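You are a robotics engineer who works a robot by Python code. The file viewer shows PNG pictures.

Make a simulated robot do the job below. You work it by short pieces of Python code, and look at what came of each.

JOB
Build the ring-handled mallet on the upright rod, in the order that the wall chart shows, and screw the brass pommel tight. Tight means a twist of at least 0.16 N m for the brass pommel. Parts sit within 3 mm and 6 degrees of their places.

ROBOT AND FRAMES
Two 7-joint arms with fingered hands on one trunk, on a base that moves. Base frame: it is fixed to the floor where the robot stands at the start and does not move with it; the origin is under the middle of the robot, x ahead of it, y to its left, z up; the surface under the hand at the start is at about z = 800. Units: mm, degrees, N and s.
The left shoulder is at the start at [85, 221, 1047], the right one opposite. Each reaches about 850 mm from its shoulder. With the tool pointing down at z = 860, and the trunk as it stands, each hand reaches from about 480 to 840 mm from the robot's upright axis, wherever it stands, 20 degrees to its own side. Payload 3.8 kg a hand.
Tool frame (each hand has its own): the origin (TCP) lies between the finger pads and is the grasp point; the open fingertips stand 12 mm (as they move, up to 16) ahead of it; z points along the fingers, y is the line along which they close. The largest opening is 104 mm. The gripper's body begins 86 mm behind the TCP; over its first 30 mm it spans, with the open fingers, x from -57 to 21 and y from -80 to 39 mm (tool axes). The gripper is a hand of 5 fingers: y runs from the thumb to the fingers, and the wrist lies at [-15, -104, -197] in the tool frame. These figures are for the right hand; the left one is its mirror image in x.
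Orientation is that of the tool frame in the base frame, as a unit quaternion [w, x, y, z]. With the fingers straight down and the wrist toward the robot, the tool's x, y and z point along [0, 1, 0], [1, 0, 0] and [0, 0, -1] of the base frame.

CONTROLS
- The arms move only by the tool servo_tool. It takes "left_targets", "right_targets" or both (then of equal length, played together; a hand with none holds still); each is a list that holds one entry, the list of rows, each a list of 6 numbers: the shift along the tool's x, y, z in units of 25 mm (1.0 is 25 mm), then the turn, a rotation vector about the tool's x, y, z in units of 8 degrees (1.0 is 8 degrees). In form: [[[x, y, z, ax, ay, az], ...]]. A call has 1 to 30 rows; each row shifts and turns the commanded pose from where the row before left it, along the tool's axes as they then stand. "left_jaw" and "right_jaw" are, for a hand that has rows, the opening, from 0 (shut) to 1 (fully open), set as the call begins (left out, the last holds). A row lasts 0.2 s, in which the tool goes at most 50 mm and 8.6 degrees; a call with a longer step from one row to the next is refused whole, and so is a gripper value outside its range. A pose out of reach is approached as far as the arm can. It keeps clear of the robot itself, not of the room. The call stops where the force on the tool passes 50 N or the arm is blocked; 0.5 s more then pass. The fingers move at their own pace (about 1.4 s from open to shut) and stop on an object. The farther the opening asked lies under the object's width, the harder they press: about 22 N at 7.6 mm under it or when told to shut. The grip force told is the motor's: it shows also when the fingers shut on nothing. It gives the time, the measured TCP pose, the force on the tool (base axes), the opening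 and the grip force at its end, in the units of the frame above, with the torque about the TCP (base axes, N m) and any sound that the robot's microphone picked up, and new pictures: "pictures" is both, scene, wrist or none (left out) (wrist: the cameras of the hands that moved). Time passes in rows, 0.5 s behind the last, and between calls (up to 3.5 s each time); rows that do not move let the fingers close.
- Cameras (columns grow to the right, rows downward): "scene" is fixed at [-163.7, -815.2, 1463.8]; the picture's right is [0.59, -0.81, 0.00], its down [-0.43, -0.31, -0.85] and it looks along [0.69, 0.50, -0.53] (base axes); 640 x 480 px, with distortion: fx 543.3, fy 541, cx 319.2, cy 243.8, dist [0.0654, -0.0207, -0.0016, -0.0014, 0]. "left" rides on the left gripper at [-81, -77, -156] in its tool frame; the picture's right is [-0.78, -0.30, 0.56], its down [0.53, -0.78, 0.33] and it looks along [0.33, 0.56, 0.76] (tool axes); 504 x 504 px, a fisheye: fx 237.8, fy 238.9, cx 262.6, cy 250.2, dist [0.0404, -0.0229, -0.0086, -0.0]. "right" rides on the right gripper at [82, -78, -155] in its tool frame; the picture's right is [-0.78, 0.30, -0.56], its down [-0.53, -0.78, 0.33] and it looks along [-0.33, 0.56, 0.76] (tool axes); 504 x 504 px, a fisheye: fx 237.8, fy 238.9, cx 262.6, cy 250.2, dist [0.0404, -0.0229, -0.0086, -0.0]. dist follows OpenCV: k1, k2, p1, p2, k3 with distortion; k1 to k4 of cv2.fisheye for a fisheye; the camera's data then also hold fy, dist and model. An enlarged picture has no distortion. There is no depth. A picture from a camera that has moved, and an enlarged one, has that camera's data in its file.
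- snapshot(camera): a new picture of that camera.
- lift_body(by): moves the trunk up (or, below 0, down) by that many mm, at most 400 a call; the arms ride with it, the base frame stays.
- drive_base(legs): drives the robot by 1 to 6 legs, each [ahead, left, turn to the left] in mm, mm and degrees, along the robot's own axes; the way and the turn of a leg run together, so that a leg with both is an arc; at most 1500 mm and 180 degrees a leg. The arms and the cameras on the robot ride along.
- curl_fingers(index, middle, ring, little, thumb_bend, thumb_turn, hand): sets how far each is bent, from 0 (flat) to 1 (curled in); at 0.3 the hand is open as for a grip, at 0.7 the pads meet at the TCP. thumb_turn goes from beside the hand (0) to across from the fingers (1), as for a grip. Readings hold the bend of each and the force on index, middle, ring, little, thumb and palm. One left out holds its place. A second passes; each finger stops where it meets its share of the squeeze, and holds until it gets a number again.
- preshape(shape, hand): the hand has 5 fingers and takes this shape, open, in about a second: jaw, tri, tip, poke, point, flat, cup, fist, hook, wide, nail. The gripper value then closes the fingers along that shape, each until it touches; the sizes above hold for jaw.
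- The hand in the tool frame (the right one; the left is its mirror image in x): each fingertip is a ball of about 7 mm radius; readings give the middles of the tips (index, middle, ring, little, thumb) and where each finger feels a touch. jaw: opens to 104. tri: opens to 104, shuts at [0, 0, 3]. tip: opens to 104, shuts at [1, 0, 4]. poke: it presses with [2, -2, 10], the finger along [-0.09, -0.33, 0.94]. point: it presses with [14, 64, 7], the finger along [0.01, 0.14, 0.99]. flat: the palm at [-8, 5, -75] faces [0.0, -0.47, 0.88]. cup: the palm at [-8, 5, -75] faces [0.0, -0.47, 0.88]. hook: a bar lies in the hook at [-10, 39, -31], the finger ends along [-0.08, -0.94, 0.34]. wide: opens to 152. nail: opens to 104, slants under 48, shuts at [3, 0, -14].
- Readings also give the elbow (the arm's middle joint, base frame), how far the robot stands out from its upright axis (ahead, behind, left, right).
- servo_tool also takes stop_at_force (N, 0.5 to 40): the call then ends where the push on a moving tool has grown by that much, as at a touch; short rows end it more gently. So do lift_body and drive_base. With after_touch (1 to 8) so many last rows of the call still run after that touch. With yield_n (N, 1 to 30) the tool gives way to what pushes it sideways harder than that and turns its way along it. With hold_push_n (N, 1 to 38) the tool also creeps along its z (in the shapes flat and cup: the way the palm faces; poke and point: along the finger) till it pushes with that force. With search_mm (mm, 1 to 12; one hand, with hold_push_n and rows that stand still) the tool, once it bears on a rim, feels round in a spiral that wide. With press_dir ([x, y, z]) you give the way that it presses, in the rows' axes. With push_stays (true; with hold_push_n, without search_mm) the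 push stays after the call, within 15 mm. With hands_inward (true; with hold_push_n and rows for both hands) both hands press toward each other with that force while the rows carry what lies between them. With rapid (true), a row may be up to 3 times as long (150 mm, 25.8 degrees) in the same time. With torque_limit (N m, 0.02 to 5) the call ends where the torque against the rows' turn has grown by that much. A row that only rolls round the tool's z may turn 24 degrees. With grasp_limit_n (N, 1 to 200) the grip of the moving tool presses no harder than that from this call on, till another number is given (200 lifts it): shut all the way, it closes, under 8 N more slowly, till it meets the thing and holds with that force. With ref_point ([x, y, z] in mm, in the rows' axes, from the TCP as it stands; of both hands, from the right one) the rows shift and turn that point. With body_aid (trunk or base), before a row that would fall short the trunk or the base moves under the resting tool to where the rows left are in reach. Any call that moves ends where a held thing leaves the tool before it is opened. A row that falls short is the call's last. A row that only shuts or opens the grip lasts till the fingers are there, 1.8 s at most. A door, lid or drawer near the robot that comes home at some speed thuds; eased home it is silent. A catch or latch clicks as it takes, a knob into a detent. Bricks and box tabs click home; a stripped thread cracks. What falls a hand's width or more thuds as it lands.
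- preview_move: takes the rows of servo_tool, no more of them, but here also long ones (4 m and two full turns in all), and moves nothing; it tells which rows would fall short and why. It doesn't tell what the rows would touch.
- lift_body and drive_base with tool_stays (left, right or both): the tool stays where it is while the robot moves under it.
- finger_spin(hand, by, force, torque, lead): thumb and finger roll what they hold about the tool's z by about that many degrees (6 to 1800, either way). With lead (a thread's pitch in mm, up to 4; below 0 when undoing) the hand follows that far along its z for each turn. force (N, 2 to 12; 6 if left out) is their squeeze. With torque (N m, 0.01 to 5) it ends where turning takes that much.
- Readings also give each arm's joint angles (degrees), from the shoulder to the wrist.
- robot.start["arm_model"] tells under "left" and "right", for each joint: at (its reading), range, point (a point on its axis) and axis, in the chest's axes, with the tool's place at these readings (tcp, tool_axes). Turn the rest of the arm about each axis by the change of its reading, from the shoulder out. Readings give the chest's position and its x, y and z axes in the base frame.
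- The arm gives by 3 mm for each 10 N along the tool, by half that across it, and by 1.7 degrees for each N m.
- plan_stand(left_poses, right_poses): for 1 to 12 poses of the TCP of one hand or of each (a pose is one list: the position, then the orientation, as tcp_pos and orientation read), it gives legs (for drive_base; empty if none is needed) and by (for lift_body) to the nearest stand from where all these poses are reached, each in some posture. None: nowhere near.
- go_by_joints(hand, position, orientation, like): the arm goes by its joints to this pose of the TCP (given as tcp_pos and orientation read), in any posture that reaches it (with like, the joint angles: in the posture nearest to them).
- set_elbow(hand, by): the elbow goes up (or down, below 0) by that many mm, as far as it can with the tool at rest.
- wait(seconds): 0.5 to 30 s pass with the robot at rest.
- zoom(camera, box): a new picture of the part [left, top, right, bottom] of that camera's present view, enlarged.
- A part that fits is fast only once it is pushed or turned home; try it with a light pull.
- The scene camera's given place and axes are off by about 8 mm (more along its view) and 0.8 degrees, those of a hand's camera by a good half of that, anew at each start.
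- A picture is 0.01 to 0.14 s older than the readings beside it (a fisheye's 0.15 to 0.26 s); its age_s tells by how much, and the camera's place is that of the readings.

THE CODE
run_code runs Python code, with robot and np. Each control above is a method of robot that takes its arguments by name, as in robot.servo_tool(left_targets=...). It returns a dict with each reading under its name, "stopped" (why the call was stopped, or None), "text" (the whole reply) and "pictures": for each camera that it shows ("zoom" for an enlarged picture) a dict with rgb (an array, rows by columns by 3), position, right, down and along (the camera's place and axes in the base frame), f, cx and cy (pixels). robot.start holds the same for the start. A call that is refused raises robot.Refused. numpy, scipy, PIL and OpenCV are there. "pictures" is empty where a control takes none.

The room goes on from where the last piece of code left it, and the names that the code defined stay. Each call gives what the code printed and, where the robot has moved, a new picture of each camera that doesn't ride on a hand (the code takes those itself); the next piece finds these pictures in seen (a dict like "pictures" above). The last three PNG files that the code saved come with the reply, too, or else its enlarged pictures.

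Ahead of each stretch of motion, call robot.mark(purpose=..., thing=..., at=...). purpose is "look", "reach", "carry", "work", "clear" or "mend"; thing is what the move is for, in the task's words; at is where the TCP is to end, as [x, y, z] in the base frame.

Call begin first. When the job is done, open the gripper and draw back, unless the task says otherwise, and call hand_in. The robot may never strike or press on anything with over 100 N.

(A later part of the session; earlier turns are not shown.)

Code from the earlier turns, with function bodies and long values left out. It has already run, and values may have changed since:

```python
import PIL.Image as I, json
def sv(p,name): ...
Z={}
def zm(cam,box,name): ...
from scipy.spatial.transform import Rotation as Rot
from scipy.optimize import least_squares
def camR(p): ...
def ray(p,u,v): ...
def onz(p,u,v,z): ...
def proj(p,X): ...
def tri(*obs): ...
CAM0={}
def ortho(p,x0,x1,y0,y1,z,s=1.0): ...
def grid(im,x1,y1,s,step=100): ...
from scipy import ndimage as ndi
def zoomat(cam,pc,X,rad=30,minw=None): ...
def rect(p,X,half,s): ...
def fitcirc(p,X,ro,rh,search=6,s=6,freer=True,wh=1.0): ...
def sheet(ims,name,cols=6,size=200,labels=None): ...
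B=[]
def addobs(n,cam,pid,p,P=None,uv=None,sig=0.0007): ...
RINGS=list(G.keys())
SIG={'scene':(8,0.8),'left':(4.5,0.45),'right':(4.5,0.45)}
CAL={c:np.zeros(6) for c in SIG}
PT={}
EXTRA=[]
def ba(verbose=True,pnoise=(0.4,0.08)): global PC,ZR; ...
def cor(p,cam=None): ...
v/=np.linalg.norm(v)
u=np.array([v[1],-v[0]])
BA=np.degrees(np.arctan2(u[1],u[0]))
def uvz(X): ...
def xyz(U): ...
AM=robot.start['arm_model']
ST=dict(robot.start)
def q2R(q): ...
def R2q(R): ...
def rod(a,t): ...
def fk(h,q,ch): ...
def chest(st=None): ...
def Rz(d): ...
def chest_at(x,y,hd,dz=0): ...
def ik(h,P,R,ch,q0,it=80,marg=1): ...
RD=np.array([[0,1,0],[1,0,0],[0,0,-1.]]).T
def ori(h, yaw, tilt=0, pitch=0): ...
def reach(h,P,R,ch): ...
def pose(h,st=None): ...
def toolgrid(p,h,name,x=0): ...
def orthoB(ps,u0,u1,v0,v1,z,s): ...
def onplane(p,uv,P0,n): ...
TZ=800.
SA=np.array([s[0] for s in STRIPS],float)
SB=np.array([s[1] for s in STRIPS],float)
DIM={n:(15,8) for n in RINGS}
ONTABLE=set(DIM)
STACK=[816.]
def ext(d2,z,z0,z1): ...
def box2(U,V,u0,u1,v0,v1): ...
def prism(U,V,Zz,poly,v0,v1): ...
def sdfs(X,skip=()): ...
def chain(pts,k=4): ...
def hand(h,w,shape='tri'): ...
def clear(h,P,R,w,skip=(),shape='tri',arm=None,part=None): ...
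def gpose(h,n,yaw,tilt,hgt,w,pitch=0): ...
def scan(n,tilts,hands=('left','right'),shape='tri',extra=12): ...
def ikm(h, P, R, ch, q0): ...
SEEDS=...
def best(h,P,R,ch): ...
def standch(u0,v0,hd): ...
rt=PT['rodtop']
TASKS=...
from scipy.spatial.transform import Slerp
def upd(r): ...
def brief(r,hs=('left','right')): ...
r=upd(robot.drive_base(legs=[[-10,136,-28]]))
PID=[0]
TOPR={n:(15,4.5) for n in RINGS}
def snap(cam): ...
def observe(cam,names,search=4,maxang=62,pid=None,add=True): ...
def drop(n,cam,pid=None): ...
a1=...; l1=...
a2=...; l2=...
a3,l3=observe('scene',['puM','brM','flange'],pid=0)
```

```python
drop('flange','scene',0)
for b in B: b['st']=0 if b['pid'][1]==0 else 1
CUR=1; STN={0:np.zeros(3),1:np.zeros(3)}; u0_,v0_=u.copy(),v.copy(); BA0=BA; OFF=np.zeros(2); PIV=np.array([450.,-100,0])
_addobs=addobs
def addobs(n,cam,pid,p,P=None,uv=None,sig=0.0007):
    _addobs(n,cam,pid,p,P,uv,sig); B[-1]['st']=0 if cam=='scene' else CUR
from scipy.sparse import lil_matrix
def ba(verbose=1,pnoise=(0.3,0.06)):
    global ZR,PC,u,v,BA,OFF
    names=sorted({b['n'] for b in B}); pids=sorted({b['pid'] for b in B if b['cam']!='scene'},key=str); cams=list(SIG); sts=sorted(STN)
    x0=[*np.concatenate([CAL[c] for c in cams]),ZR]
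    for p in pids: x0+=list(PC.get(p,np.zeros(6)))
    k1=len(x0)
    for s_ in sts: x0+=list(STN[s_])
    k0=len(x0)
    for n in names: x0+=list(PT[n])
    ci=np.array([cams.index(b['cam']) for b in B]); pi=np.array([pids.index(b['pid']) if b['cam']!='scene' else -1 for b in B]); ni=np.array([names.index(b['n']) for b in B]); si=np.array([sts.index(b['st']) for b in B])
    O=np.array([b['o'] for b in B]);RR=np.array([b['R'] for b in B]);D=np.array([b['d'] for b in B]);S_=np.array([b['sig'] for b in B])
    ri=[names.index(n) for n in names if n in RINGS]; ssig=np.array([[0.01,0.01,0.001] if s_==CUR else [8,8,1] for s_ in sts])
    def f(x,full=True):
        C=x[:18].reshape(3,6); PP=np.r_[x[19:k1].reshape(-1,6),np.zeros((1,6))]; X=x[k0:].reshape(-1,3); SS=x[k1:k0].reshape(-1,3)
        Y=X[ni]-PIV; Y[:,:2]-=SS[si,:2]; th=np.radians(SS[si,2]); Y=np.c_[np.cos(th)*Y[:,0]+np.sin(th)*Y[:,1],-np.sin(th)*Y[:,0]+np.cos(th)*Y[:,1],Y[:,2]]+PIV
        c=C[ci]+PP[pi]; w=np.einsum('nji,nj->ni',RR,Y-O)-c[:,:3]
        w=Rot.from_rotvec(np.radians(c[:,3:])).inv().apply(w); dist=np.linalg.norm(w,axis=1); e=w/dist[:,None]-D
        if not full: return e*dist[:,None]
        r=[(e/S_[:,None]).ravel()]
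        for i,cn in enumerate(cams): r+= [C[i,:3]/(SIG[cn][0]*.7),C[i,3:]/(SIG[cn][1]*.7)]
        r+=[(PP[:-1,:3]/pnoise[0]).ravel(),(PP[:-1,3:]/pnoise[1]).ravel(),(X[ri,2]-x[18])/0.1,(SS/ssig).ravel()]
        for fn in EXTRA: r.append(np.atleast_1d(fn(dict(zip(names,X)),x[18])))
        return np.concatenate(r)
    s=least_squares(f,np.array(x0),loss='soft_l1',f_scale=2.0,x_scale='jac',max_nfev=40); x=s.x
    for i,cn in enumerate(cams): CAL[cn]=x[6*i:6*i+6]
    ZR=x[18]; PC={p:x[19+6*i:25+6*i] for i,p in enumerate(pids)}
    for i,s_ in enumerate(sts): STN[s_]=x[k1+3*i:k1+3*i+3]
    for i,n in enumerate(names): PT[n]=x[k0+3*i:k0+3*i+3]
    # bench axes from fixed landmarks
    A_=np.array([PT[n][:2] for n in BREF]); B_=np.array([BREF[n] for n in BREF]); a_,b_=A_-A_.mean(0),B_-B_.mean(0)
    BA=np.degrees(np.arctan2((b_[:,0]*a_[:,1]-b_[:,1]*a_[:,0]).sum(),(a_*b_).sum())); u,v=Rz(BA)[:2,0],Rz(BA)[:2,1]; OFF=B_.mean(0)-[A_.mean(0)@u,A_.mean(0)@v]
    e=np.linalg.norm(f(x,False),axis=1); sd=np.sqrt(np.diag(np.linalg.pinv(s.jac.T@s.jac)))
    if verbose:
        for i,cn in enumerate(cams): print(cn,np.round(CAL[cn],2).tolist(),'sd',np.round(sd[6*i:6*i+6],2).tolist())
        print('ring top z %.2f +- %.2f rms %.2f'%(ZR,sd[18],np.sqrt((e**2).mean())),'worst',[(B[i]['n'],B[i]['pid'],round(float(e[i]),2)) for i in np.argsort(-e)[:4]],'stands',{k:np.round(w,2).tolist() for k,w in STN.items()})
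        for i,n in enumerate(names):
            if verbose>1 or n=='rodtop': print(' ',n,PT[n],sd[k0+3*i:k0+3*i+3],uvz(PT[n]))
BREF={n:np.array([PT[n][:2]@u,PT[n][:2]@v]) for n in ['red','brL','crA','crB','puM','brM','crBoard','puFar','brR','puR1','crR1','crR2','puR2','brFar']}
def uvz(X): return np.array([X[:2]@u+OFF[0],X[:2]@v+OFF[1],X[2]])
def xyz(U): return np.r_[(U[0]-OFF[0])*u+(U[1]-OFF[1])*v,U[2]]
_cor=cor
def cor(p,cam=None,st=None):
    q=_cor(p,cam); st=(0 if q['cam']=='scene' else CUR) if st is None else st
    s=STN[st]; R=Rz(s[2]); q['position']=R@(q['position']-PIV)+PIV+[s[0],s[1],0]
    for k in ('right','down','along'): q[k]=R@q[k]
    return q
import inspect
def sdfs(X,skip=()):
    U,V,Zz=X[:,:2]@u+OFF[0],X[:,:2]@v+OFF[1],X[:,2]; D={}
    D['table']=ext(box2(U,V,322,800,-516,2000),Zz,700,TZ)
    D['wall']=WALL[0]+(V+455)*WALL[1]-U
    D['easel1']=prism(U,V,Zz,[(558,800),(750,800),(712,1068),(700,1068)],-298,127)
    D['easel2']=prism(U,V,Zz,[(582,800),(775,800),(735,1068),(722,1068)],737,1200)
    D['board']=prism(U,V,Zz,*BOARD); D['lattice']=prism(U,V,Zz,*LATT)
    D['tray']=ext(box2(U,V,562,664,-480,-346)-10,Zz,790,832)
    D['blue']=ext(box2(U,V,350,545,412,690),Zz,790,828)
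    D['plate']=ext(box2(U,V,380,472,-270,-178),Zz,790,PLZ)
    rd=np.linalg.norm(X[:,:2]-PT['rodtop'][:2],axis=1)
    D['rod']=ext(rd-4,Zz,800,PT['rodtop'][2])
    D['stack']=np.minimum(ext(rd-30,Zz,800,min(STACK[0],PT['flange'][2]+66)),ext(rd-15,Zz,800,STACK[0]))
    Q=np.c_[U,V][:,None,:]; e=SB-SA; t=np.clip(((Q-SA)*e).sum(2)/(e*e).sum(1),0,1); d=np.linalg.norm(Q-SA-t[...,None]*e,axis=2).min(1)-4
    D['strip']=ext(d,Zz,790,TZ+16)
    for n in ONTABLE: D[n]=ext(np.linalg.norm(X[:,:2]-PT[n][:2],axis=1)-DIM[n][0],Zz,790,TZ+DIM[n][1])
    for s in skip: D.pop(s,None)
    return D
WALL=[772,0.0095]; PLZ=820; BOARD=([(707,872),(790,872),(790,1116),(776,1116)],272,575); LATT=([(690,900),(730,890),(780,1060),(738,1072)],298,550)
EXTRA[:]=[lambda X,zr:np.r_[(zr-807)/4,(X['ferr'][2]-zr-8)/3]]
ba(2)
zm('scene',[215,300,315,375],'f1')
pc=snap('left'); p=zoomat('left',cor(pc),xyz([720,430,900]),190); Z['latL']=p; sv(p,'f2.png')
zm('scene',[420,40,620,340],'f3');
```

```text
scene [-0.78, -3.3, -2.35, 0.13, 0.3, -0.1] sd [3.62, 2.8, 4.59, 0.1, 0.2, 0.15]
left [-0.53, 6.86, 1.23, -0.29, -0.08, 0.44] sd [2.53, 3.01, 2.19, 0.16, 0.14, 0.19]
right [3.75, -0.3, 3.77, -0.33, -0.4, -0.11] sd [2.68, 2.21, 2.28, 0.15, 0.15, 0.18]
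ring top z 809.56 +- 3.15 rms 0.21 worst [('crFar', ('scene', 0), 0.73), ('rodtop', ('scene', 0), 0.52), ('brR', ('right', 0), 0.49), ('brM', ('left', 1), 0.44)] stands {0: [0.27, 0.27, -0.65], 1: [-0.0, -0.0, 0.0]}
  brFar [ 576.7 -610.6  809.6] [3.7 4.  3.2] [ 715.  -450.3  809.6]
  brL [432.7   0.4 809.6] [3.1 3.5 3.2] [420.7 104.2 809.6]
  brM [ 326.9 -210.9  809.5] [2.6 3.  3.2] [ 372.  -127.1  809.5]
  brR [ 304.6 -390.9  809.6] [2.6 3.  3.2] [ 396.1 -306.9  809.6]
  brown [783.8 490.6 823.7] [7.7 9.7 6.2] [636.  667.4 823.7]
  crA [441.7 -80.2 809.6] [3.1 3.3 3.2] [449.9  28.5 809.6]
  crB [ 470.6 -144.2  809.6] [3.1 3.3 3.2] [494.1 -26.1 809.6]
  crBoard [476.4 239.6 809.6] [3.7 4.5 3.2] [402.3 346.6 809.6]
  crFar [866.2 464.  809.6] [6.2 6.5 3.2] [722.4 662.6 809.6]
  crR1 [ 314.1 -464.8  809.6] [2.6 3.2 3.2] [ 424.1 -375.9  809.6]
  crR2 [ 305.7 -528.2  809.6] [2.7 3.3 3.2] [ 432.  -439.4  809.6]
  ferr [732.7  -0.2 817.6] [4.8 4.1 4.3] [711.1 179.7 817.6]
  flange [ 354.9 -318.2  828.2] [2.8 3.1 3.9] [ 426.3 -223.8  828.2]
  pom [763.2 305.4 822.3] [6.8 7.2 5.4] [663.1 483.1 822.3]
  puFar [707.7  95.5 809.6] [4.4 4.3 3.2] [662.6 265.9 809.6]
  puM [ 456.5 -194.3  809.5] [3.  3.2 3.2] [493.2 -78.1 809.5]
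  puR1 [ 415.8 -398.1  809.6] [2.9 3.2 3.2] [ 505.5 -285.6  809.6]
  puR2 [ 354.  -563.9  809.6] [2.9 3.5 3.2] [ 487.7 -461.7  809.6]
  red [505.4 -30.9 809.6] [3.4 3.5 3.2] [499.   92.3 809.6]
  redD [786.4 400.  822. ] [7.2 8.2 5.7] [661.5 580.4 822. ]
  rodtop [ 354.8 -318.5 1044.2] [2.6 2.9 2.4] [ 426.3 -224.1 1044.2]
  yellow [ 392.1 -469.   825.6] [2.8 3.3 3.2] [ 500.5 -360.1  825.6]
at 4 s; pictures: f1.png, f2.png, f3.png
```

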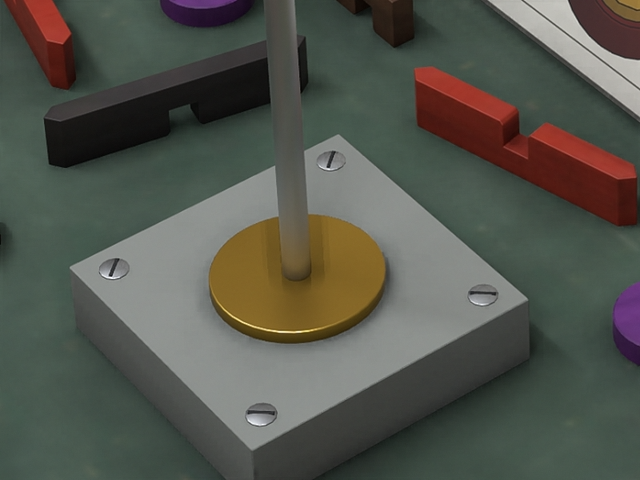

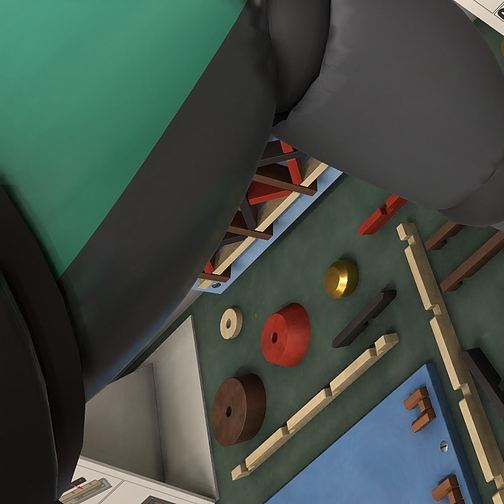

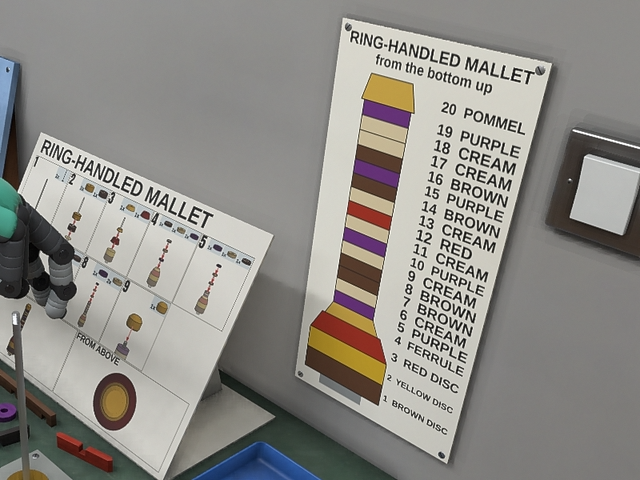

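```python
TZ=ZR-8; PLZ=TZ+23; STACK[0]=PT['flange'][2]; DIM.update(yellow=(30,23),brown=(30,23),redD=(30,21),pom=(17,21))
def mkpath(start,wps,vmax=44,wmax=7.5,sig=0.7,n=None):
    Ps=[start[0]]+[w[0] for w in wps]; Rs=[start[1]]+[w[1] for w in wps]; t=[0]
    for i,w in enumerate(wps):
        vv=w[2] if len(w)>2 else vmax
        t.append(t[-1]+max(np.linalg.norm(Ps[i+1]-Ps[i])/vv,np.degrees(Rot.from_matrix(Rs[i].T@Rs[i+1]).magnitude())/wmax,0.3))
    pad=2*sig; tt=np.arange(-pad-1,t[-1]+pad+1,0.02); tc=np.clip(tt,0,t[-1])
    P=np.array([np.interp(tc,t,np.array(Ps)[:,k]) for k in range(3)]).T
    Q=Slerp(t,Rot.from_matrix(Rs))(tc).as_quat()
    for i in range(1,len(Q)):
        if Q[i]@Q[i-1]<0: Q[i]*=-1
    P=ndi.gaussian_filter1d(P,sig/0.02,axis=0,mode='nearest',truncate=2); Q=ndi.gaussian_filter1d(Q,sig/0.02,axis=0,mode='nearest',truncate=2)
    n0=int(np.ceil(t[-1]+1.5*pad)); n=max(n or 0,n0); ts=np.linspace(-0.75*pad,t[-1]+0.75*pad,n+1)[1:]
    out=[(P[np.searchsorted(tt,a)],Rot.from_quat(Q[np.searchsorted(tt,a)]).as_matrix()) for a in ts]; out[-1]=(Ps[-1],Rs[-1]); return out
def torows(start,ps):
    rows=[];P,R=start
    for p,r in ps:
        rows.append(np.r_[R.T@(p-P)/25,np.degrees(Rot.from_matrix(R.T@r).as_rotvec())/8].tolist()); P,R=p,r
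    return rows
def check(h,ps,w,skip=(),shape='tri',part=None,q0=None,pv=True,start=None,quiet=False):
    q=np.array(ST[h+'_joint angles'] if q0 is None else q0,float); ch=chest(); res=[]; em=0; mm=1e9
    for i,(P,R) in enumerate(ps):
        q,e=ik(h,P,R,ch,q); em=max(em,e); Ps=fk(h,q,ch)[2]; c,k=clear(h,P,R,w,skip,shape,arm=Ps,part=part); res.append((round(float(c)),k,i))
    if not quiet: print(h,len(ps),'rows; clear',sorted(res)[:3],'ik err %.1f'%em,'q',np.round(q).tolist(),'elbow',Ps[3])
    if pv:
        rows=torows(start or pose(h),ps)
        r=robot.preview_move(**{h+'_targets':[rows[:30]]}); print('  preview:',r['text'][:500])
    return q
def run(paths,jaw=None,show=True,**kw):
    # paths: {hand: list of poses}
    n=max(len(p) for p in paths.values()); rows={h:torows(pose(h),p)+[[0]*6]*(n-len(p)) for h,p in paths.items()}
    k=int(np.ceil(n/30)); cuts=np.linspace(0,n,k+1).round().astype(int)
    for a,b in zip(cuts[:-1],cuts[1:]):
        args={h+'_targets':[rows[h][a:b]] for h in rows}
        if a==0:
            for h,w in (jaw or {}).items(): args[h+'_jaw']=float(np.clip(w/104,0,1))
        r=upd(robot.servo_tool(**args,**kw))
        if r['stopped']: break
    if show: brief(r,tuple(paths))
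    return r
def up(ps,dz,du=0,dv=0): return (ps[0]+[0,0,dz]+np.r_[du*u+dv*v,0],ps[1])
for yw in (60,70,80,90,100):
    g=gpose('left','brown',yw+BA,28,15,74); print(yw,clear('left',*g,74,('brown','table')),[round(clear('left',*up(g,d),74,('brown','table'))[0]) for d in (20,50,80,120)],best('left',*g,chest())[1])
g=gpose('left','brown',75+BA,28,15,74)
mid=(xyz([520,330,1130]),ori('left',25+BA,14))
pL=mkpath(pose('left'),[mid,up(g,90,-10)])
check('left',pL,74)
```

```text
60 (np.float64(9.190439270185468), 'strip') [10, 11, 12, 17] 42.13896506421533
70 (np.float64(8.895964851973531), 'strip') [12, 12, 13, 19] 44.30548440058453
80 (np.float64(8.964907684892964), 'strip') [13, 13, 15, 20] 47.33317036046192
90 (np.float64(9.046114143755148), 'strip') [16, 16, 16, 20] 44.113078417826486
100 (np.float64(8.944823900783444), 'strip') [15, 16, 17, 23] 35.38760351904513
left 20 rows; clear [(18, 'easel2', 19), (27, 'easel2', 18), (55, 'easel2', 17)] ik err 0.3 q [108.0, 102.0, -87.0, 97.0, 53.0, -69.0, 99.0] elbow [ 317.5  563.4 1046.4]
  preview: every row is in reach
left fingertips at the last pose, as now bent (base frame): [[809.0, 540.0, 917.0], [796.0, 548.0, 908.0], [727.0, 511.0, 952.0], [714.0, 516.0, 953.0], [743.0, 441.0, 913.0]]
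at 4 s; pictures: scene
```

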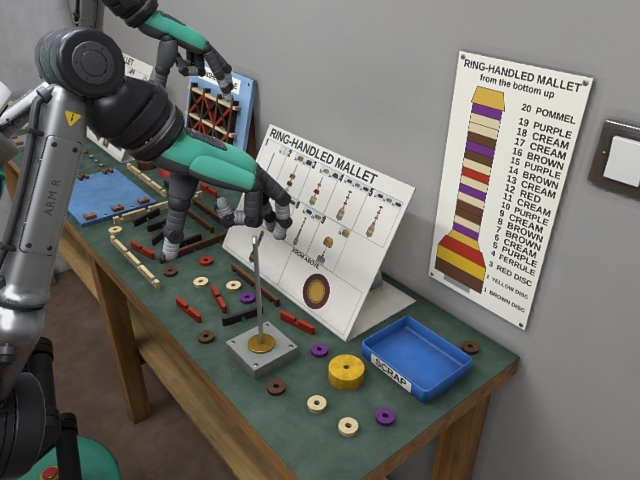

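```python
robot.mark(purpose='reach',thing='brown disc',at=g[0].tolist())
pL=mkpath(pose('left'),[mid,up(g,85,-10,-8)])
r=run({'left':pL},jaw={'left':75})
print(pL[-1][0],np.degrees(Rot.from_matrix(pL[-1][1].T@pose('left')[1]).as_rotvec()),ST['chest position'])
a1,l1=observe('left',['brown','redD','pom','crFar','puFar','ferr','crBoard'],search=7)
sv(snap('left'),'l.png'); sheet(a1,'s.png',cols=6,size=200,labels=l1)
```

```text
t 8.5 stopped: None
  left tcp [772.4, 485.6, 909.0] F [0.3, -0.1, -0.2] T [0.0, -0.01, 0.02] w 77.5 grip 0.0 ff [0.0, 0.0, 0.0, 0.0, 0.0, 0.0] 
    q [117.9, 101.4, -95.5, 98.2, 51.2, -71.0, 99.4] elbow [321.4, 560.7, 1038.3] tips [[-8.8, 44.5, 3.6], [8.7, 45.5, 4.3], [-0.4, -46.2, 3.1]]
   ["left joints allow a turn about the tool's z of: [60.0, -110.0]"]
[769.  487.2 908.4] [-0.1  0.  -0. ] [66.0, 114.3, 1056.1]
  brown left [-4.5 -6.6  0. ] r 29.33 4.56 
  redD left [-3.1 -5.3  0. ] r 21.51 4.54 
  pom left [-2.5 -5.2  0. ] r 11.94 1.18 
  crFar left [-4.  -3.8  0. ] r 14.78 4.52
at 9 s; pictures: scene, l.png, s.png
```

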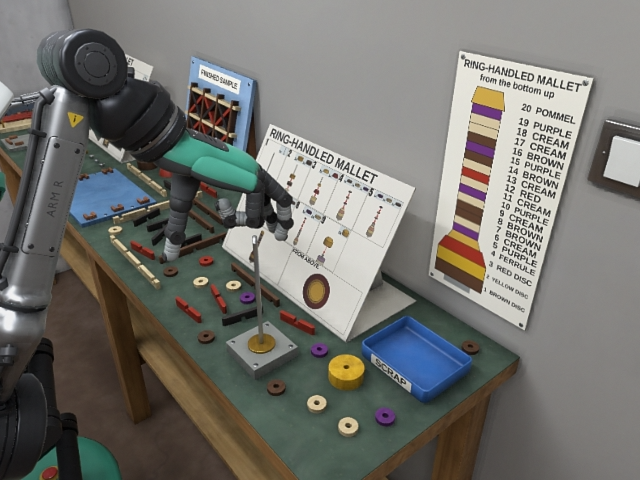

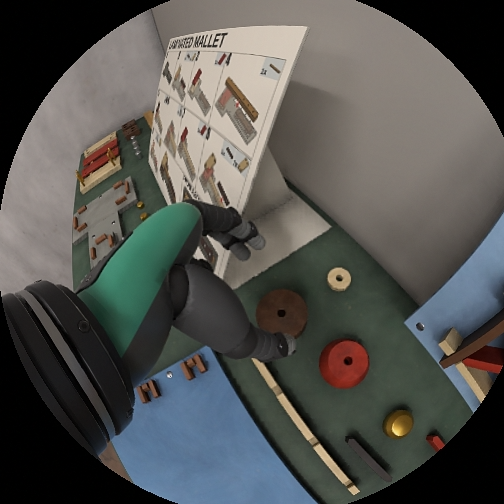

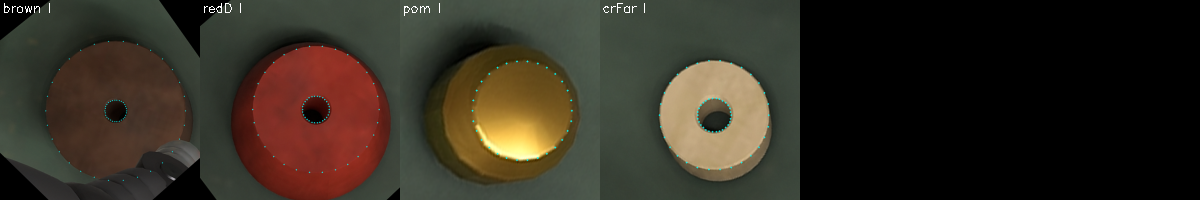

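```python
ba(2)
pc=snap('left'); p=robot.zoom(camera='left',box=[395,290,500,420])['pictures']['zoom']; p['cam']='left'; Z['lat2']=p; sv(p,'f1.png')
zm('scene',[170,120,260,188],'f2');
```

```text
scene [-0.19, -3.44, -2.28, 0.11, 0.35, -0.07] sd [3.44, 2.51, 3.99, 0.09, 0.14, 0.13]
left [0.18, 5.75, 1.47, -0.25, 0.01, 0.45] sd [1.57, 2.08, 2.12, 0.13, 0.12, 0.15]
right [4.83, -0.18, 4.47, -0.38, -0.37, -0.1] sd [2.38, 1.75, 2.1, 0.13, 0.13, 0.13]
ring top z 809.95 +- 2.67 rms 0.27 worst [('pom', ('scene', 0), 1.0), ('crFar', ('left', 1), 0.86), ('redD', ('scene', 0), 0.64), ('pom', ('left', 1), 0.56)] stands {0: [-0.58, 0.06, -0.63], 1: [0.0, -0.0, 0.0]}
  brFar [ 575.9 -612.2  809.9] [3.1 3.  2.7] [ 714.9 -449.9  809.9]
  brL [432.3  -1.7 810. ] [1.4 1.4 2.7] [420.8 104.  810. ]
  brM [ 326.5 -212.7  809.9] [1.7 1.8 2.7] [ 372.1 -127.   809.9]
  brR [ 304.1 -392.5  809.9] [2.1 2.2 2.7] [ 396.1 -306.6  809.9]
  brown [780.6 483.4 826.4] [2.1 1.6 2.8] [634.3 661.6 826.4]
  crA [441.4 -82.2 810. ] [1.5 1.5 2.7] [450.   28.4 810. ]
  crB [ 470.1 -146.2  809.9] [1.7 1.6 2.7] [494.  -26.2 809.9]
  crBoard [476.1 236.9 809.9] [1.2 1.3 2.7] [402.4 345.9 809.9]
  crFar [864.  460.1 809.9] [2.6 1.6 2.7] [720.8 660.3 809.9]
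  crR1 [ 313.6 -466.4  810. ] [2.2 2.5 2.7] [ 424.1 -375.6  810. ]
  crR2 [ 305.2 -529.7  810. ] [2.4 2.7 2.7] [ 432. -439.  810.]
  ferr [731.9  -2.5 817.9] [2.9 1.9 4. ] [710.7 179.3 817.9]
  flange [ 354.5 -319.9  828.6] [2.1 2.1 3.5] [ 426.4 -223.6  828.6]
  pom [761.9 300.8 823.8] [2.  1.4 2.5] [662.6 480.3 823.8]
  puFar [706.9  92.9 809.9] [2.  1.6 2.7] [662.3 265.3 809.9]
  puM [ 456.  -196.2  809.9] [1.8 1.7 2.7] [493.1 -78.1 809.9]
  puR1 [ 415.3 -399.8  809.9] [2.2 2.2 2.7] [ 505.5 -285.4  809.9]
  puR2 [ 353.4 -565.4  809.9] [2.5 2.8 2.7] [ 487.7 -461.3  809.9]
  red [505.  -33.1 810. ] [1.6 1.4 2.7] [499.   92.1 810. ]
  redD [784.6 394.8 823.6] [2.1 1.3 2.6] [660.6 577.  823.6]
  rodtop [ 354.5 -320.1 1044.3] [1.8 2.  2.3] [ 426.5 -223.7 1044.3]
  yellow [ 391.5 -470.6  826. ] [2.3 2.5 2.7] [ 500.5 -359.9  826. ]
at 9 s; pictures: f1.png, f2.png
```

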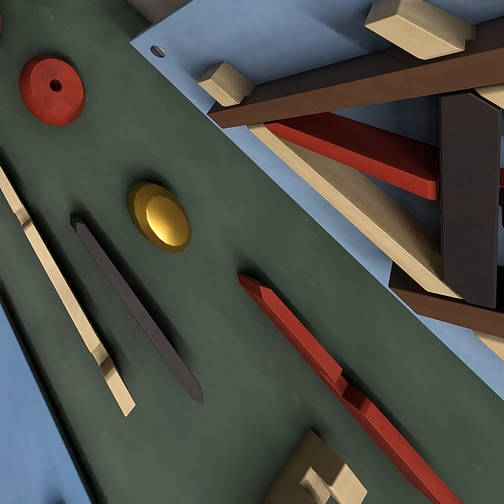

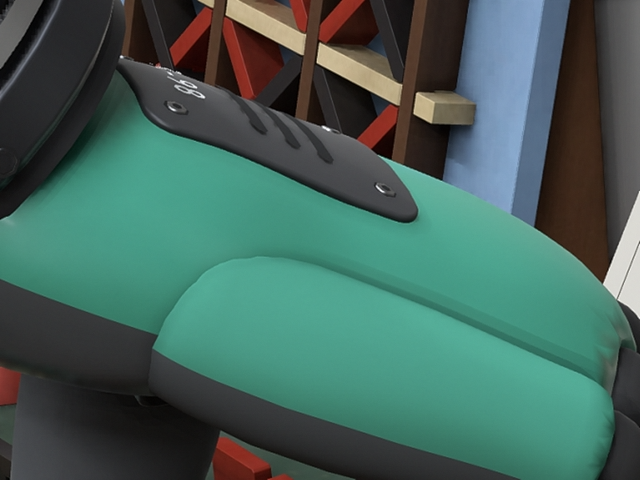

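```python
ze3=cor(Z['e3'],'scene'); zl=cor(Z['lat2'])
for a,b in [((384,95),(131,42)),((403,68),(158,51)),((405,76),(208,113)),((417,78),(222,127)),((510,139),(389,285))]:
    X,e=tri((ze3,*a),(zl,*b)); print(uvz(X),e)
TZ=ZR-8
def gp(h,n,yaw,tilt,hgt,zt=4.0,pitch=0):
    R=ori(h,yaw+BA,tilt,pitch); return np.r_[PT[n][:2],TZ+hgt]-R@np.array([0,0,zt]),R
g=gp('left','brown',75,28,16.0)
print(g[0],clear('left',*g,75,('brown','table')))
robot.mark(purpose='reach',thing='brown disc',at=g[0].tolist())
pL=mkpath(pose('left'),[(*up(g,35),25),(*g,12)])
check('left',pL,75,skip=('brown','table'),pv=False)
r=run({'left':pL}); print(g[0])
pc=snap('left'); sv(zoomat('left',cor(pc),PT['brown'],60),'f1.png')
```

```text
[709.3 570.4 878.8] [0.4, 0.4]
[711.3 558.6 890.9] [0.4, 0.4]
[697.1 527.3 901.6] [1.1, 1.1]
[697.1 520.3 902.5] [0.4, 0.4]
[696.4 459.7 901.9] [1.3, 1.3]
[779.  484.3 821.5] (np.float64(6.60953329566175), 'strip')
left 8 rows; clear [(7, 'strip', 7), (9, 'strip', 6), (16, 'strip', 5)] ik err 0.3 q [112.0, 99.0, -105.0, 96.0, 46.0, -59.0, 110.0] elbow [ 328.6  556.5 1035.7]
t 10.5 stopped: None
  left tcp [776.1, 485.2, 822.1] F [-0.3, 0.3, 0.8] T [-0.03, 0.0, -0.03] w 77.5 grip 0.0 ff [0.0, 0.0, 0.0, 0.0, 0.0, 0.0] 
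    q [112.8, 100.2, -104.8, 96.6, 46.3, -59.4, 109.6] elbow [325.1, 559.0, 1033.3] tips [[-8.8, 44.5, 3.6], [8.7, 45.5, 4.3], [-0.4, -46.2, 3.1]]
   ["left joints allow a turn about the tool's z of: [50.0, -110.0]"]
[779.  484.3 821.5]
at 11 s; pictures: scene, f1.png
```

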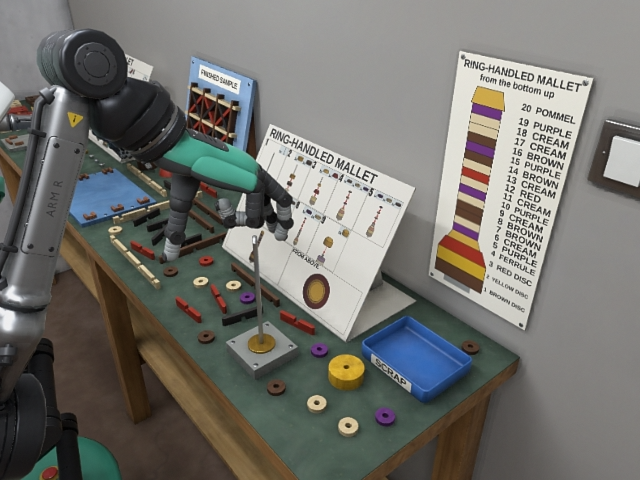

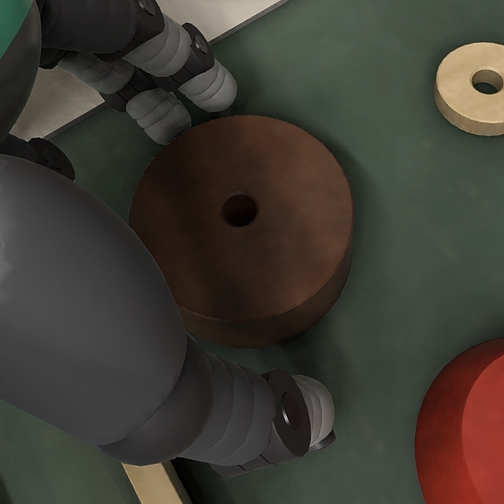

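```python
r=robot.snapshot(camera='left'); print(r.keys()); print(r['text'][:700])
CAMT={}
p=r['pictures']['left']; P,R=pose('left'); print(R.T@(p['position']-P))
p0=CAM0['left']; P0,R0=pose('left',robot.start); print(R0.T@(p0['position']-P0))
p=Z['lat2']; print('hover tcp from camera',p['position']-R@(R0.T@(p0['position']-P0)))
a1,l1=observe('left',['brown','redD','pom','crFar'],search=4); ba(1); print(PT['brown'],PT['redD'],PT['pom'])
```

```text
dict_keys(['stopped', 'text', 'taken', 'pictures'])
taken
[ -81.8  -77.8 -156.2]
[ -81.3  -77.8 -156.6]
hover tcp from camera [772.5 486.9 907.8]
  brown left [-1.4  0.1  0. ] r 30.52 4.47 
  redD left [-1.3  0.8  0. ] r 21.35 4.50 
  pom left [-1.   1.1  0. ] r 11.86 1.32 
  crFar left [-2.   0.4  0. ] r 14.71 4.51 
scene [1.78, -2.14, -4.51, 0.13, 0.35, -0.06] sd [3.19, 2.37, 3.5, 0.09, 0.14, 0.13]
left [1.33, 4.18, 1.14, -0.27, -0.03, 0.49] sd [1.49, 1.74, 2.13, 0.12, 0.12, 0.15]
right [6.54, 0.62, 5.46, -0.38, -0.38, -0.08] sd [2.05, 1.7, 2.03, 0.13, 0.13, 0.13]
ring top z 808.62 +- 2.37 rms 0.29 worst [('pom', ('scene', 0), 1.32), ('crFar', ('left', 1), 0.87), ('pom', ('left', 1), 0.8), ('redD', ('scene', 0), 0.72)] stands {0: [-1.21, -0.04, -0.63], 1: [0.0, 0.0, 0.0]}
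  rodtop [ 354.4 -322.1 1043.6] [1.8 1.4 2.2] [ 426.3 -224.1 1043.6]
[781.9 484.2 825.1] [785.9 394.9 822.5] [763.1 300.3 823. ]
at 11 s; pictures: 146_zoom.png, 147_zoom.png, 148_zoom.png
```

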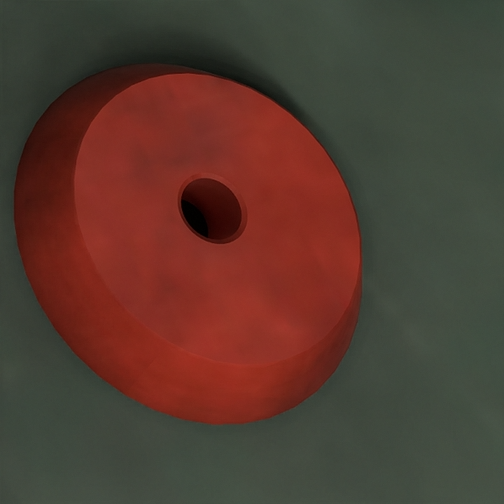

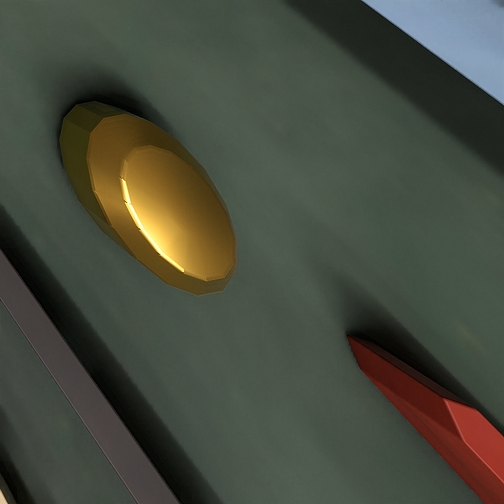

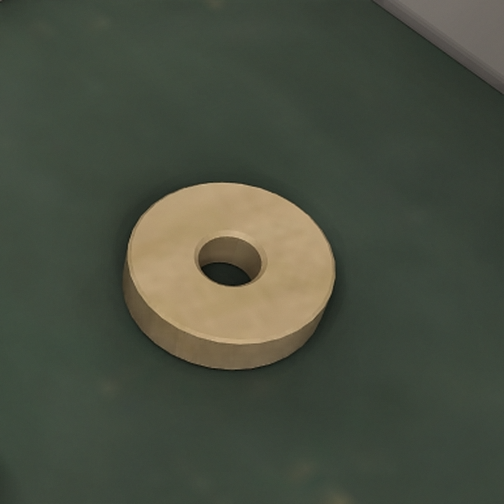

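```python
CMD={'left':(np.array([775.6,485.9,820.9]),g[1]),'right':pose('right')}
def run(paths,jaw=None,show=True,**kw):
    n=max(len(p) for p in paths.values()); paths={h:list(p)+[p[-1]]*(n-len(p)) for h,p in paths.items()}
    rows={h:torows(CMD[h],p) for h,p in paths.items()}
    k=int(np.ceil(n/30)); cuts=np.linspace(0,n,k+1).round().astype(int)
    for a,b in zip(cuts[:-1],cuts[1:]):
        args={h+'_targets':[rows[h][a:b]] for h in rows}
        if a==0:
            for h,w in (jaw or {}).items(): args[h+'_jaw']=float(np.clip(w/104,0,1))
        r=upd(robot.servo_tool(**args,**kw))
        for h in rows: CMD[h]=pose(h) if (r['stopped'] or 'hold_push_n' in kw or 'yield_n' in kw) else paths[h][b-1]
        if r['stopped']: break
    if show:
        brief(r,tuple(paths))
        for h in rows: print('   err',h,pose(h)[0]-paths[h][-1][0],np.round(np.degrees(Rot.from_matrix(pose(h)[1]@paths[h][-1][1].T).as_rotvec()),2).tolist())
    return r
TZ=ZR-8
tg=(np.array([778.5,485.0,819.0]),g[1])
r=run({'left':[tg]*4},jaw={'left':0},grasp_limit_n=12)
sv(zoomat('left',cor(snap('left')),PT['brown'],60),'f1.png')
```

```text
t 11.8 stopped: None
  left tcp [780.1, 482.8, 820.1] F [0.0, -0.2, -0.1] T [-0.01, -0.03, 0.0] w 55.3 grip 7.4 ff [1.0, 1.1, 0.0, 0.1, 2.0, 0.0] 
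    q [112.6, 99.5, -105.0, 95.9, 46.3, -59.1, 109.9] elbow [329.9, 556.3, 1033.1] tips [[-9.0, 30.0, 4.5], [9.1, 30.6, 4.2], [0.0, -39.0, 3.0]]
   ["left joints allow a turn about the tool's z of: [50.0, -110.0]"]
   err left [ 1.6 -2.2  1.1] [-0.16, -0.09, 0.09]
at 12 s; pictures: scene, f1.png
```

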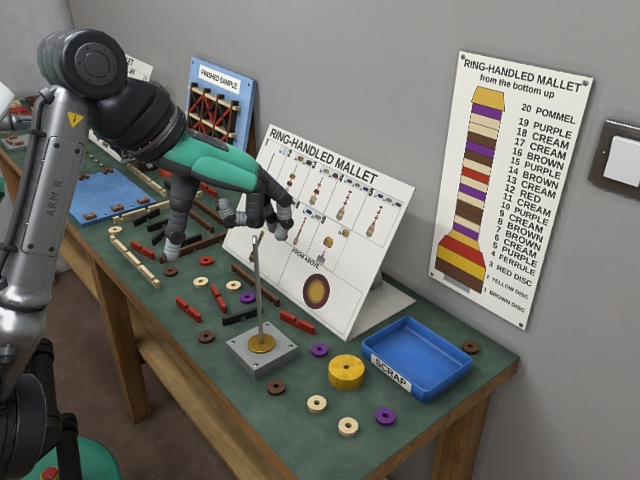

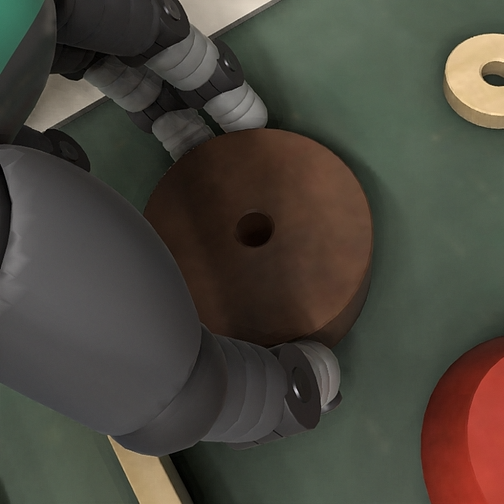

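```python
CT={}
for h in ['left','right']:
    P0,R0=pose(h,robot.start); p0=CAM0[h]; CT[h]=(R0.T@(p0['position']-P0),R0.T@Rot.from_matrix(camR(p0)).as_matrix())
print(CT)
CT['left']=(np.array([-81.4,-77.7,-156.0]),CT['left'][1]); 
def toolcam(p,h):
    # the picture with the camera placed in the tool frame
    q=dict(p); q['position']=CT[h][0]; q['right'],q['down'],q['along']=CT[h][1].T; return _cor(q,h)
def camtool(p,h):
    # tool pose as implied by the picture's own camera data
    R=Rot.from_matrix(camR(p)).as_matrix()@CT[h][1].T; return p['position']-R@CT[h][0],R
def planecam(q,C,n):
    # re-express the camera in a frame whose origin is C and z axis n
    n=n/np.linalg.norm(n); x=np.cross([0,1,0],n); x/=np.linalg.norm(x); F=np.array([x,np.cross(n,x),n]).T
    w=dict(q); w['position']=F.T@(q['position']-C)
    for k in ('right','down','along'): w[k]=F.T@q[k]
    return w,F
HELD={}
def inhand(h,n,first=False,search=3,wh=1.5,save='ih.png'):
    pc=snap(h); P,R=camtool(pc,h); ro,rh=TOPR[n]
    if first:
        X=PT[n].copy(); C=R.T@(X-P); N=R.T@[0,0,1.]; search=7
    else: C,N=HELD[h]['C'],HELD[h]['N']
    p=zoomat(h,cor(pc),P+R@C,ro+search+8); w,F=planecam(toolcam(p,h),C,N)
    Pp,r1,r2,vis=fitcirc(w,np.zeros(3),ro,rh,search=search,s=8,wh=wh); C2=C+F@Pp
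    print('in hand',h,n,'C',np.round(C2,2).tolist(),'moved',np.round(C2-C,2).tolist(),'r %.2f %.2f'%(r1,r2))
    HELD[h]=dict(n=n,C=C2,N=N,p=p,vis=vis); return vis
vis=inhand('left','brown',first=True); v0=vis
def placepose(h,yaw,ztop,xy=None):
    # tool pose with the held part's axis upright, its top centre at (rod xy, ztop)
    C,N=HELD[h]['C'],HELD[h]['N']; ax=np.cross(N,[0,0,-1.]); s=np.linalg.norm(ax)
    Rt=Rot.from_rotvec(ax/s*np.arctan2(s,-N[2])).as_matrix() if s>1e-6 else np.eye(3)
    R=Rz(yaw+BA)@RD@Rt; X=np.r_[PT['rodtop'][:2] if xy is None else xy,ztop]; return X-R@C,R
ONTABLE.discard('brown'); RT=PT['rodtop'][2]
for yw in (-60,-45,-30,-15):
    a=placepose('left',yw,RT+30); b=placepose('left',yw,PT['flange'][2]+24)
    print(yw,best('left',*a,chest())[1],best('left',*b,chest())[1],clear('left',*b,56,('stack',)),clear('left',*b,80,('stack','rod')))
```

```text
{'left': (array([ -81.3,  -77.8, -156.6]), array([[-0.8,  0.5,  0.3],
       [-0.3, -0.8,  0.6],
       [ 0.6,  0.3,  0.8]])), 'right': (array([  82.4,  -77. , -155.7]), array([[-0.8, -0.5, -0.3],
       [ 0.3, -0.8,  0.6],
       [-0.6,  0.3,  0.8]]))}
in hand left brown C [-3.51, -6.1, -2.93] moved [-0.26, -6.67, 0.13] r 29.34 4.56
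-60 18.609728287324003 23.62753699399619 (np.float64(3.017552358039552), 'plate') (np.float64(4.7111664440027425), 'plate')
-45 22.31298813601285 26.040342581483262 (np.float64(3.017552358039552), 'plate') (np.float64(4.7111664440027425), 'plate')
-30 22.690521237229504 25.68060071817269 (np.float64(3.017552358039552), 'plate') (np.float64(5.202332297265478), 'plate')
-15 20.534393092135563 22.74075739607876 (np.float64(3.017552358039552), 'plate') (np.float64(6.71259750778318), 'plate')
at 12 s; pictures: 154_zoom.png
```

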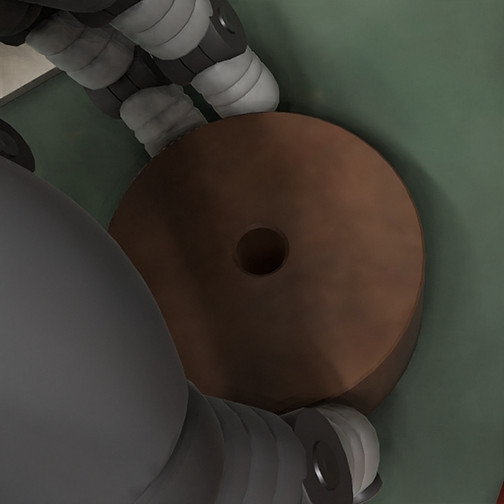

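```python
YW=-30
a=placepose('left',YW,RT+24+10); pre=up(a,0,0,52)
c0=CMD['left']
wps=[(*up(c0,25),16),(*up(c0,80,-10,-10),30),(xyz([520,380,1030]),ori('left',35+BA,28)),(xyz([445,20,RT+45]),ori('left',-20+BA,28)),pre]
pL=mkpath(c0,wps); check('left',pL,56,skip=('table','strip'),part=[32],start=c0)
robot.mark(purpose='carry',thing='brown disc',at=placepose('left',YW,PT['flange'][2]+24)[0].tolist())
r=run({'left':pL})
v1=inhand('left','brown')
a1,l1=observe('left',['rodtop','flange','brR','puR1','yellow','crR1','crR2','puR2'],search=4)
sheet([v0,v1]+a1,'s.png',cols=5,size=240); sv(snap('left'),'l.png')
```

```text
left 26 rows; clear [(20, 'easel2', 0), (21, 'easel2', 1), (23, 'rod', 25)] ik err 0.2 q [128.0, 10.0, -82.0, 87.0, 86.0, -64.0, 77.0] elbow [ 453.2  183.4 1158.3]
  preview: every row is in reach
left fingertips at the last pose, as now bent (base frame): [[386.0, -303.0, 1076.0], [398.0, -293.0, 1067.0], [401.0, -236.0, 1112.0], [408.0, -226.0, 1113.0], [343.0, -249.0, 1072.0]]
t 18.1 stopped: None
  left tcp [372.3, -274.9, 1073.2] F [0.4, -0.4, -0.4] T [0.0, 0.01, 0.02] w 50.0 grip 12.0 ff [5.7, 6.0, 0.1, 0.0, 11.6, 0.0] 
    q [130.4, 10.8, -85.0, 87.8, 88.9, -61.7, 78.0] elbow [451.3, 187.9, 1173.0] tips [[-8.7, 28.8, 4.0], [9.4, 29.9, 4.2], [0.0, -37.1, 3.2]]
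   ["left joints allow a turn about the tool's z of: [120.0, -80.0]"]
   err left [-0.8 -0.  -0.2] [-0.26, -0.15, 0.06]
in hand left brown C [-3.26, -6.07, -3.06] moved [0.25, 0.03, -0.14] r 29.26 4.55
  rodtop left [-2.8  1.9  0. ] r 3.00 1.00 
  flange left [2.9 3.7 0. ] r 23.69 1.47 
  brR left [3.4 3.3 0. ] r 14.66 4.61 
  puR1 left [-2.7  3.1  0. ] r 15.41 4.34 
  yellow left [4.1 4.5 0. ] r 29.30 4.55 
  crR1 left [4.2 3.7 0. ] r 14.90 4.51 
  crR2 left [4.7 3.8 0. ] r 14.93 4.51 
  puR2 left [5.  4.5 0. ] r 14.79 4.52
at 18 s; pictures: scene, s.png, l.png
```

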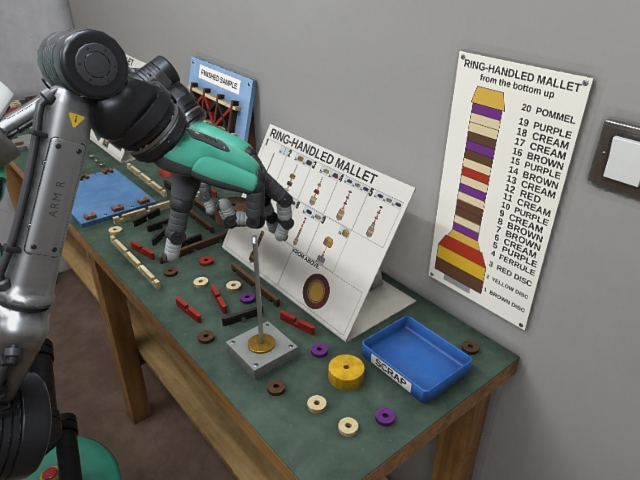

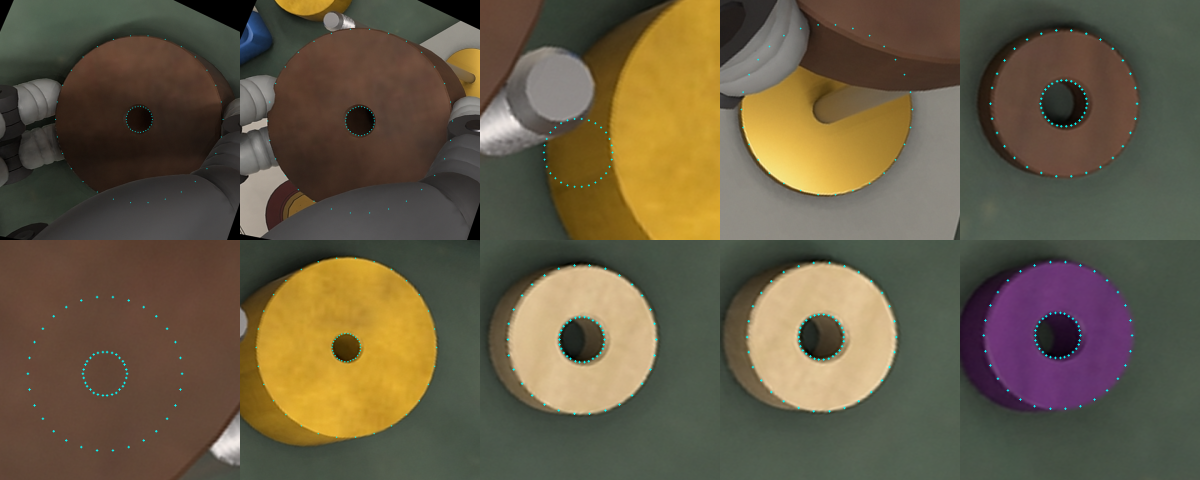

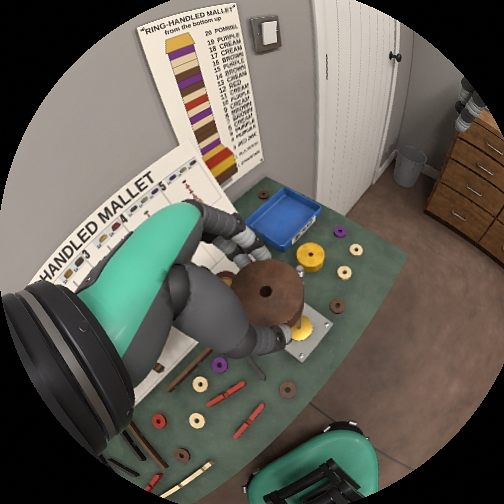

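```python
drop('rodtop','left'); drop('puR1','left'); drop('flange','left')
def rodfit(h,guess=(0,0),search=3,add=True,pid=None):
    pcc=cor(snap(h)); X=PT['rodtop']+np.r_[guess,0]; p=zoomat(h,pcc,X,14); q=cor(p)
    P,r1,r2,vis=fitcirc(q,X,3.0,0,search=search,s=14,freer=False)
    if add: addobs('rodtop',h,PID[0] if pid is None else pid,p,uv=proj(q,P)[0])
    print('rod seen',P-PT['rodtop']); return p,proj(q,P)[0],vis
p,uvr,vis=rodfit('left',(2.8,3.6),1.5)
ba(2); print({k:np.round(w,2).tolist() for k,w in PC.items()})
I.fromarray(vis).save('s.png')
```

```text
rod seen [2.8 3.5 0. ]
scene [3.14, 0.54, -0.18, 0.14, 0.33, -0.11] sd [2.91, 2.06, 3.06, 0.09, 0.13, 0.11]
left [2.6, 3.84, 6.39, -0.29, 0.02, 0.49] sd [1.13, 1.61, 1.36, 0.1, 0.11, 0.12]
right [4.1, -0.22, 10.34, -0.3, -0.39, -0.13] sd [1.63, 1.42, 1.5, 0.11, 0.12, 0.11]
ring top z 803.93 +- 1.99 rms 0.30 worst [('pom', ('scene', 0), 1.34), ('redD', ('scene', 0), 0.81), ('crFar', ('left', 1), 0.79), ('brown', ('scene', 0), 0.7)] stands {0: [-1.02, -0.8, -0.59], 1: [0.0, 0.0, 0.0]}
  brFar [ 580.2 -614.8  803.9] [2.4 1.9 2. ] [ 715.5 -450.8  803.9]
  brL [435.2  -2.9 803.9] [1.  1.1 2. ] [420.6 104.6 803.9]
  brM [ 329.3 -214.6  803.9] [1.2 1.1 2. ] [ 371.7 -127.1  803.9]
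  brR [ 307.1 -395.   803.9] [1.5 1.4 2. ] [ 395.8 -307.3  803.9]
  brown [784.9 485.8 820.2] [1.3 1.4 2.1] [635.4 665.8 820.2]
  crA [444.3 -83.6 803.9] [1.1 1.1 2. ] [449.8  28.7 803.9]
  crB [ 473.2 -147.8  803.9] [1.3 1.1 2. ] [494.  -26.  803.9]
  crBoard [478.9 236.8 803.9] [0.8 1.2 2. ] [402.3 347.5 803.9]
  crFar [868.8 462.2 803.9] [1.6 1.4 2. ] [722.5 664.1 803.9]
  crR1 [ 316.9 -469.   803.9] [1.7 1.5 2. ] [ 424.  -376.3  803.9]
  crR2 [ 308.6 -532.5  803.9] [1.8 1.7 2. ] [ 432.  -439.9  803.9]
  ferr [735.6  -3.4 811.9] [2.5 1.6 3.6] [711.4 180.  811.9]
  flange [ 357.5 -322.1  822.7] [1.6 1.4 3.1] [ 426.1 -223.9  822.7]
  pom [766.  301.4 818.1] [1.2 1.2 1.8] [663.7 482.6 818.1]
  puFar [710.5  92.4 803.9] [1.4 1.4 2. ] [662.9 266.3 803.9]
  puM [ 459.2 -197.9  803.9] [1.3 1.1 2. ] [493.1 -78.1 803.9]
  puR1 [ 418.6 -402.1  803.9] [1.7 1.4 2. ] [ 505.5 -285.9  803.9]
  puR2 [ 357.  -568.1  803.9] [1.9 1.8 2. ] [ 487.9 -462.1  803.9]
  red [508.1 -34.3 803.9] [1.1 1.1 2. ] [499.   92.6 803.9]
  redD [788.9 396.3 817.5] [1.2 1.2 1.9] [661.9 580.1 817.5]
  rodtop [ 357.4 -322.3 1039. ] [1.4 1.3 1.7] [ 426.1 -224.2 1039. ]
  yellow [ 395.1 -473.   819.7] [1.8 1.5 2. ] [ 500.6 -360.5  819.7]
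{('left', 0): [-0.0, -0.04, -0.05, 0.02, 0.02, 0.02], ('left', 1): [-0.11, 0.18, 0.2, -0.09, -0.18, -0.07], ('left', 3): [-0.32, 0.12, 0.04, -0.02, -0.05, 0.03], ('left', 4): [0.32, -0.13, -0.07, 0.02, 0.05, -0.0], ('left', 5): [0.14, -0.1, -0.07, 0.03, 0.12, 0.03], ('right', 0): [-0.03, -0.02, -0.02, -0.0, -0.02, -0.04], ('right', 2): [0.06, 0.02, 0.07, -0.01, 0.0, 0.04]}
at 18 s; pictures: s.png
```

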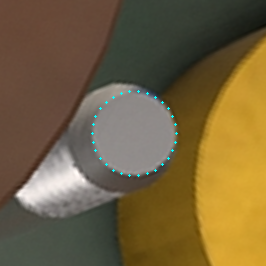

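```python
def inhand(h,n,first=False,search=3,wh=1.5):
    pc=snap(h); P,R=camtool(pc,h); ro,rh=TOPR[n]
    if first:
        X=PT[n].copy(); C=R.T@(X-P); N=R.T@[0,0,1.]; search=8; z0=P[2]
    else:
        C,N,z0=HELD[h]['C'],HELD[h]['N'],HELD[h]['z0']; C=C+N*((PT[n][2]-z0)-N@C)
    p=zoomat(h,cor(pc),P+R@C,ro+search+8); w,F=planecam(toolcam(p,h),C,N)
    Pp,r1,r2,vis=fitcirc(w,np.zeros(3),ro,rh,search=search,s=8,wh=wh); C2=C+F@Pp
    print('in hand',h,n,'C',np.round(C2,2).tolist(),'moved',np.round(C2-C,2).tolist(),'r %.2f %.2f'%(r1,r2))
    HELD[h]=dict(n=n,C=C2,N=N,p=p,vis=vis,z0=z0); return vis
HELD['left']['z0']=820.1
v1=inhand('left','brown',search=5)
TZ=ZR-8; RT=PT['rodtop'][2]; PLZ=TZ+23; STACK[0]=PT['flange'][2]
def rodrel(h,p,uv):
    # rod tip as this picture has it, in the frame of this picture's tool pose
    X=onz(cor(p),*uv,PT['rodtop'][2]); P,R=camtool(p,h); return X,P,R
X,P,R=rodrel('left',p,uvr); print('rod',X,'tool by cam',P,'reading',pose('left')[0],'cmd',CMD['left'][0])
print('hole top now',P+R@HELD['left']['C'],'axis',np.round(R@HELD['left']['N'],3).tolist())
I.fromarray(v1).save('s.png')
```

```text
in hand left brown C [-2.82, -3.49, 1.42] moved [-1.52, 2.58, 0.82] r 29.21 4.55
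rod [ 357.8 -321.8 1039. ] tool by cam [ 371.3 -275.2 1073.9] reading [ 372.3 -274.9 1073.2] cmd [ 373.1 -274.9 1073.4]
hole top now [ 366.6 -274.9 1073.9] axis [-0.004, 0.006, 1.0]
at 18 s; pictures: s.png
```

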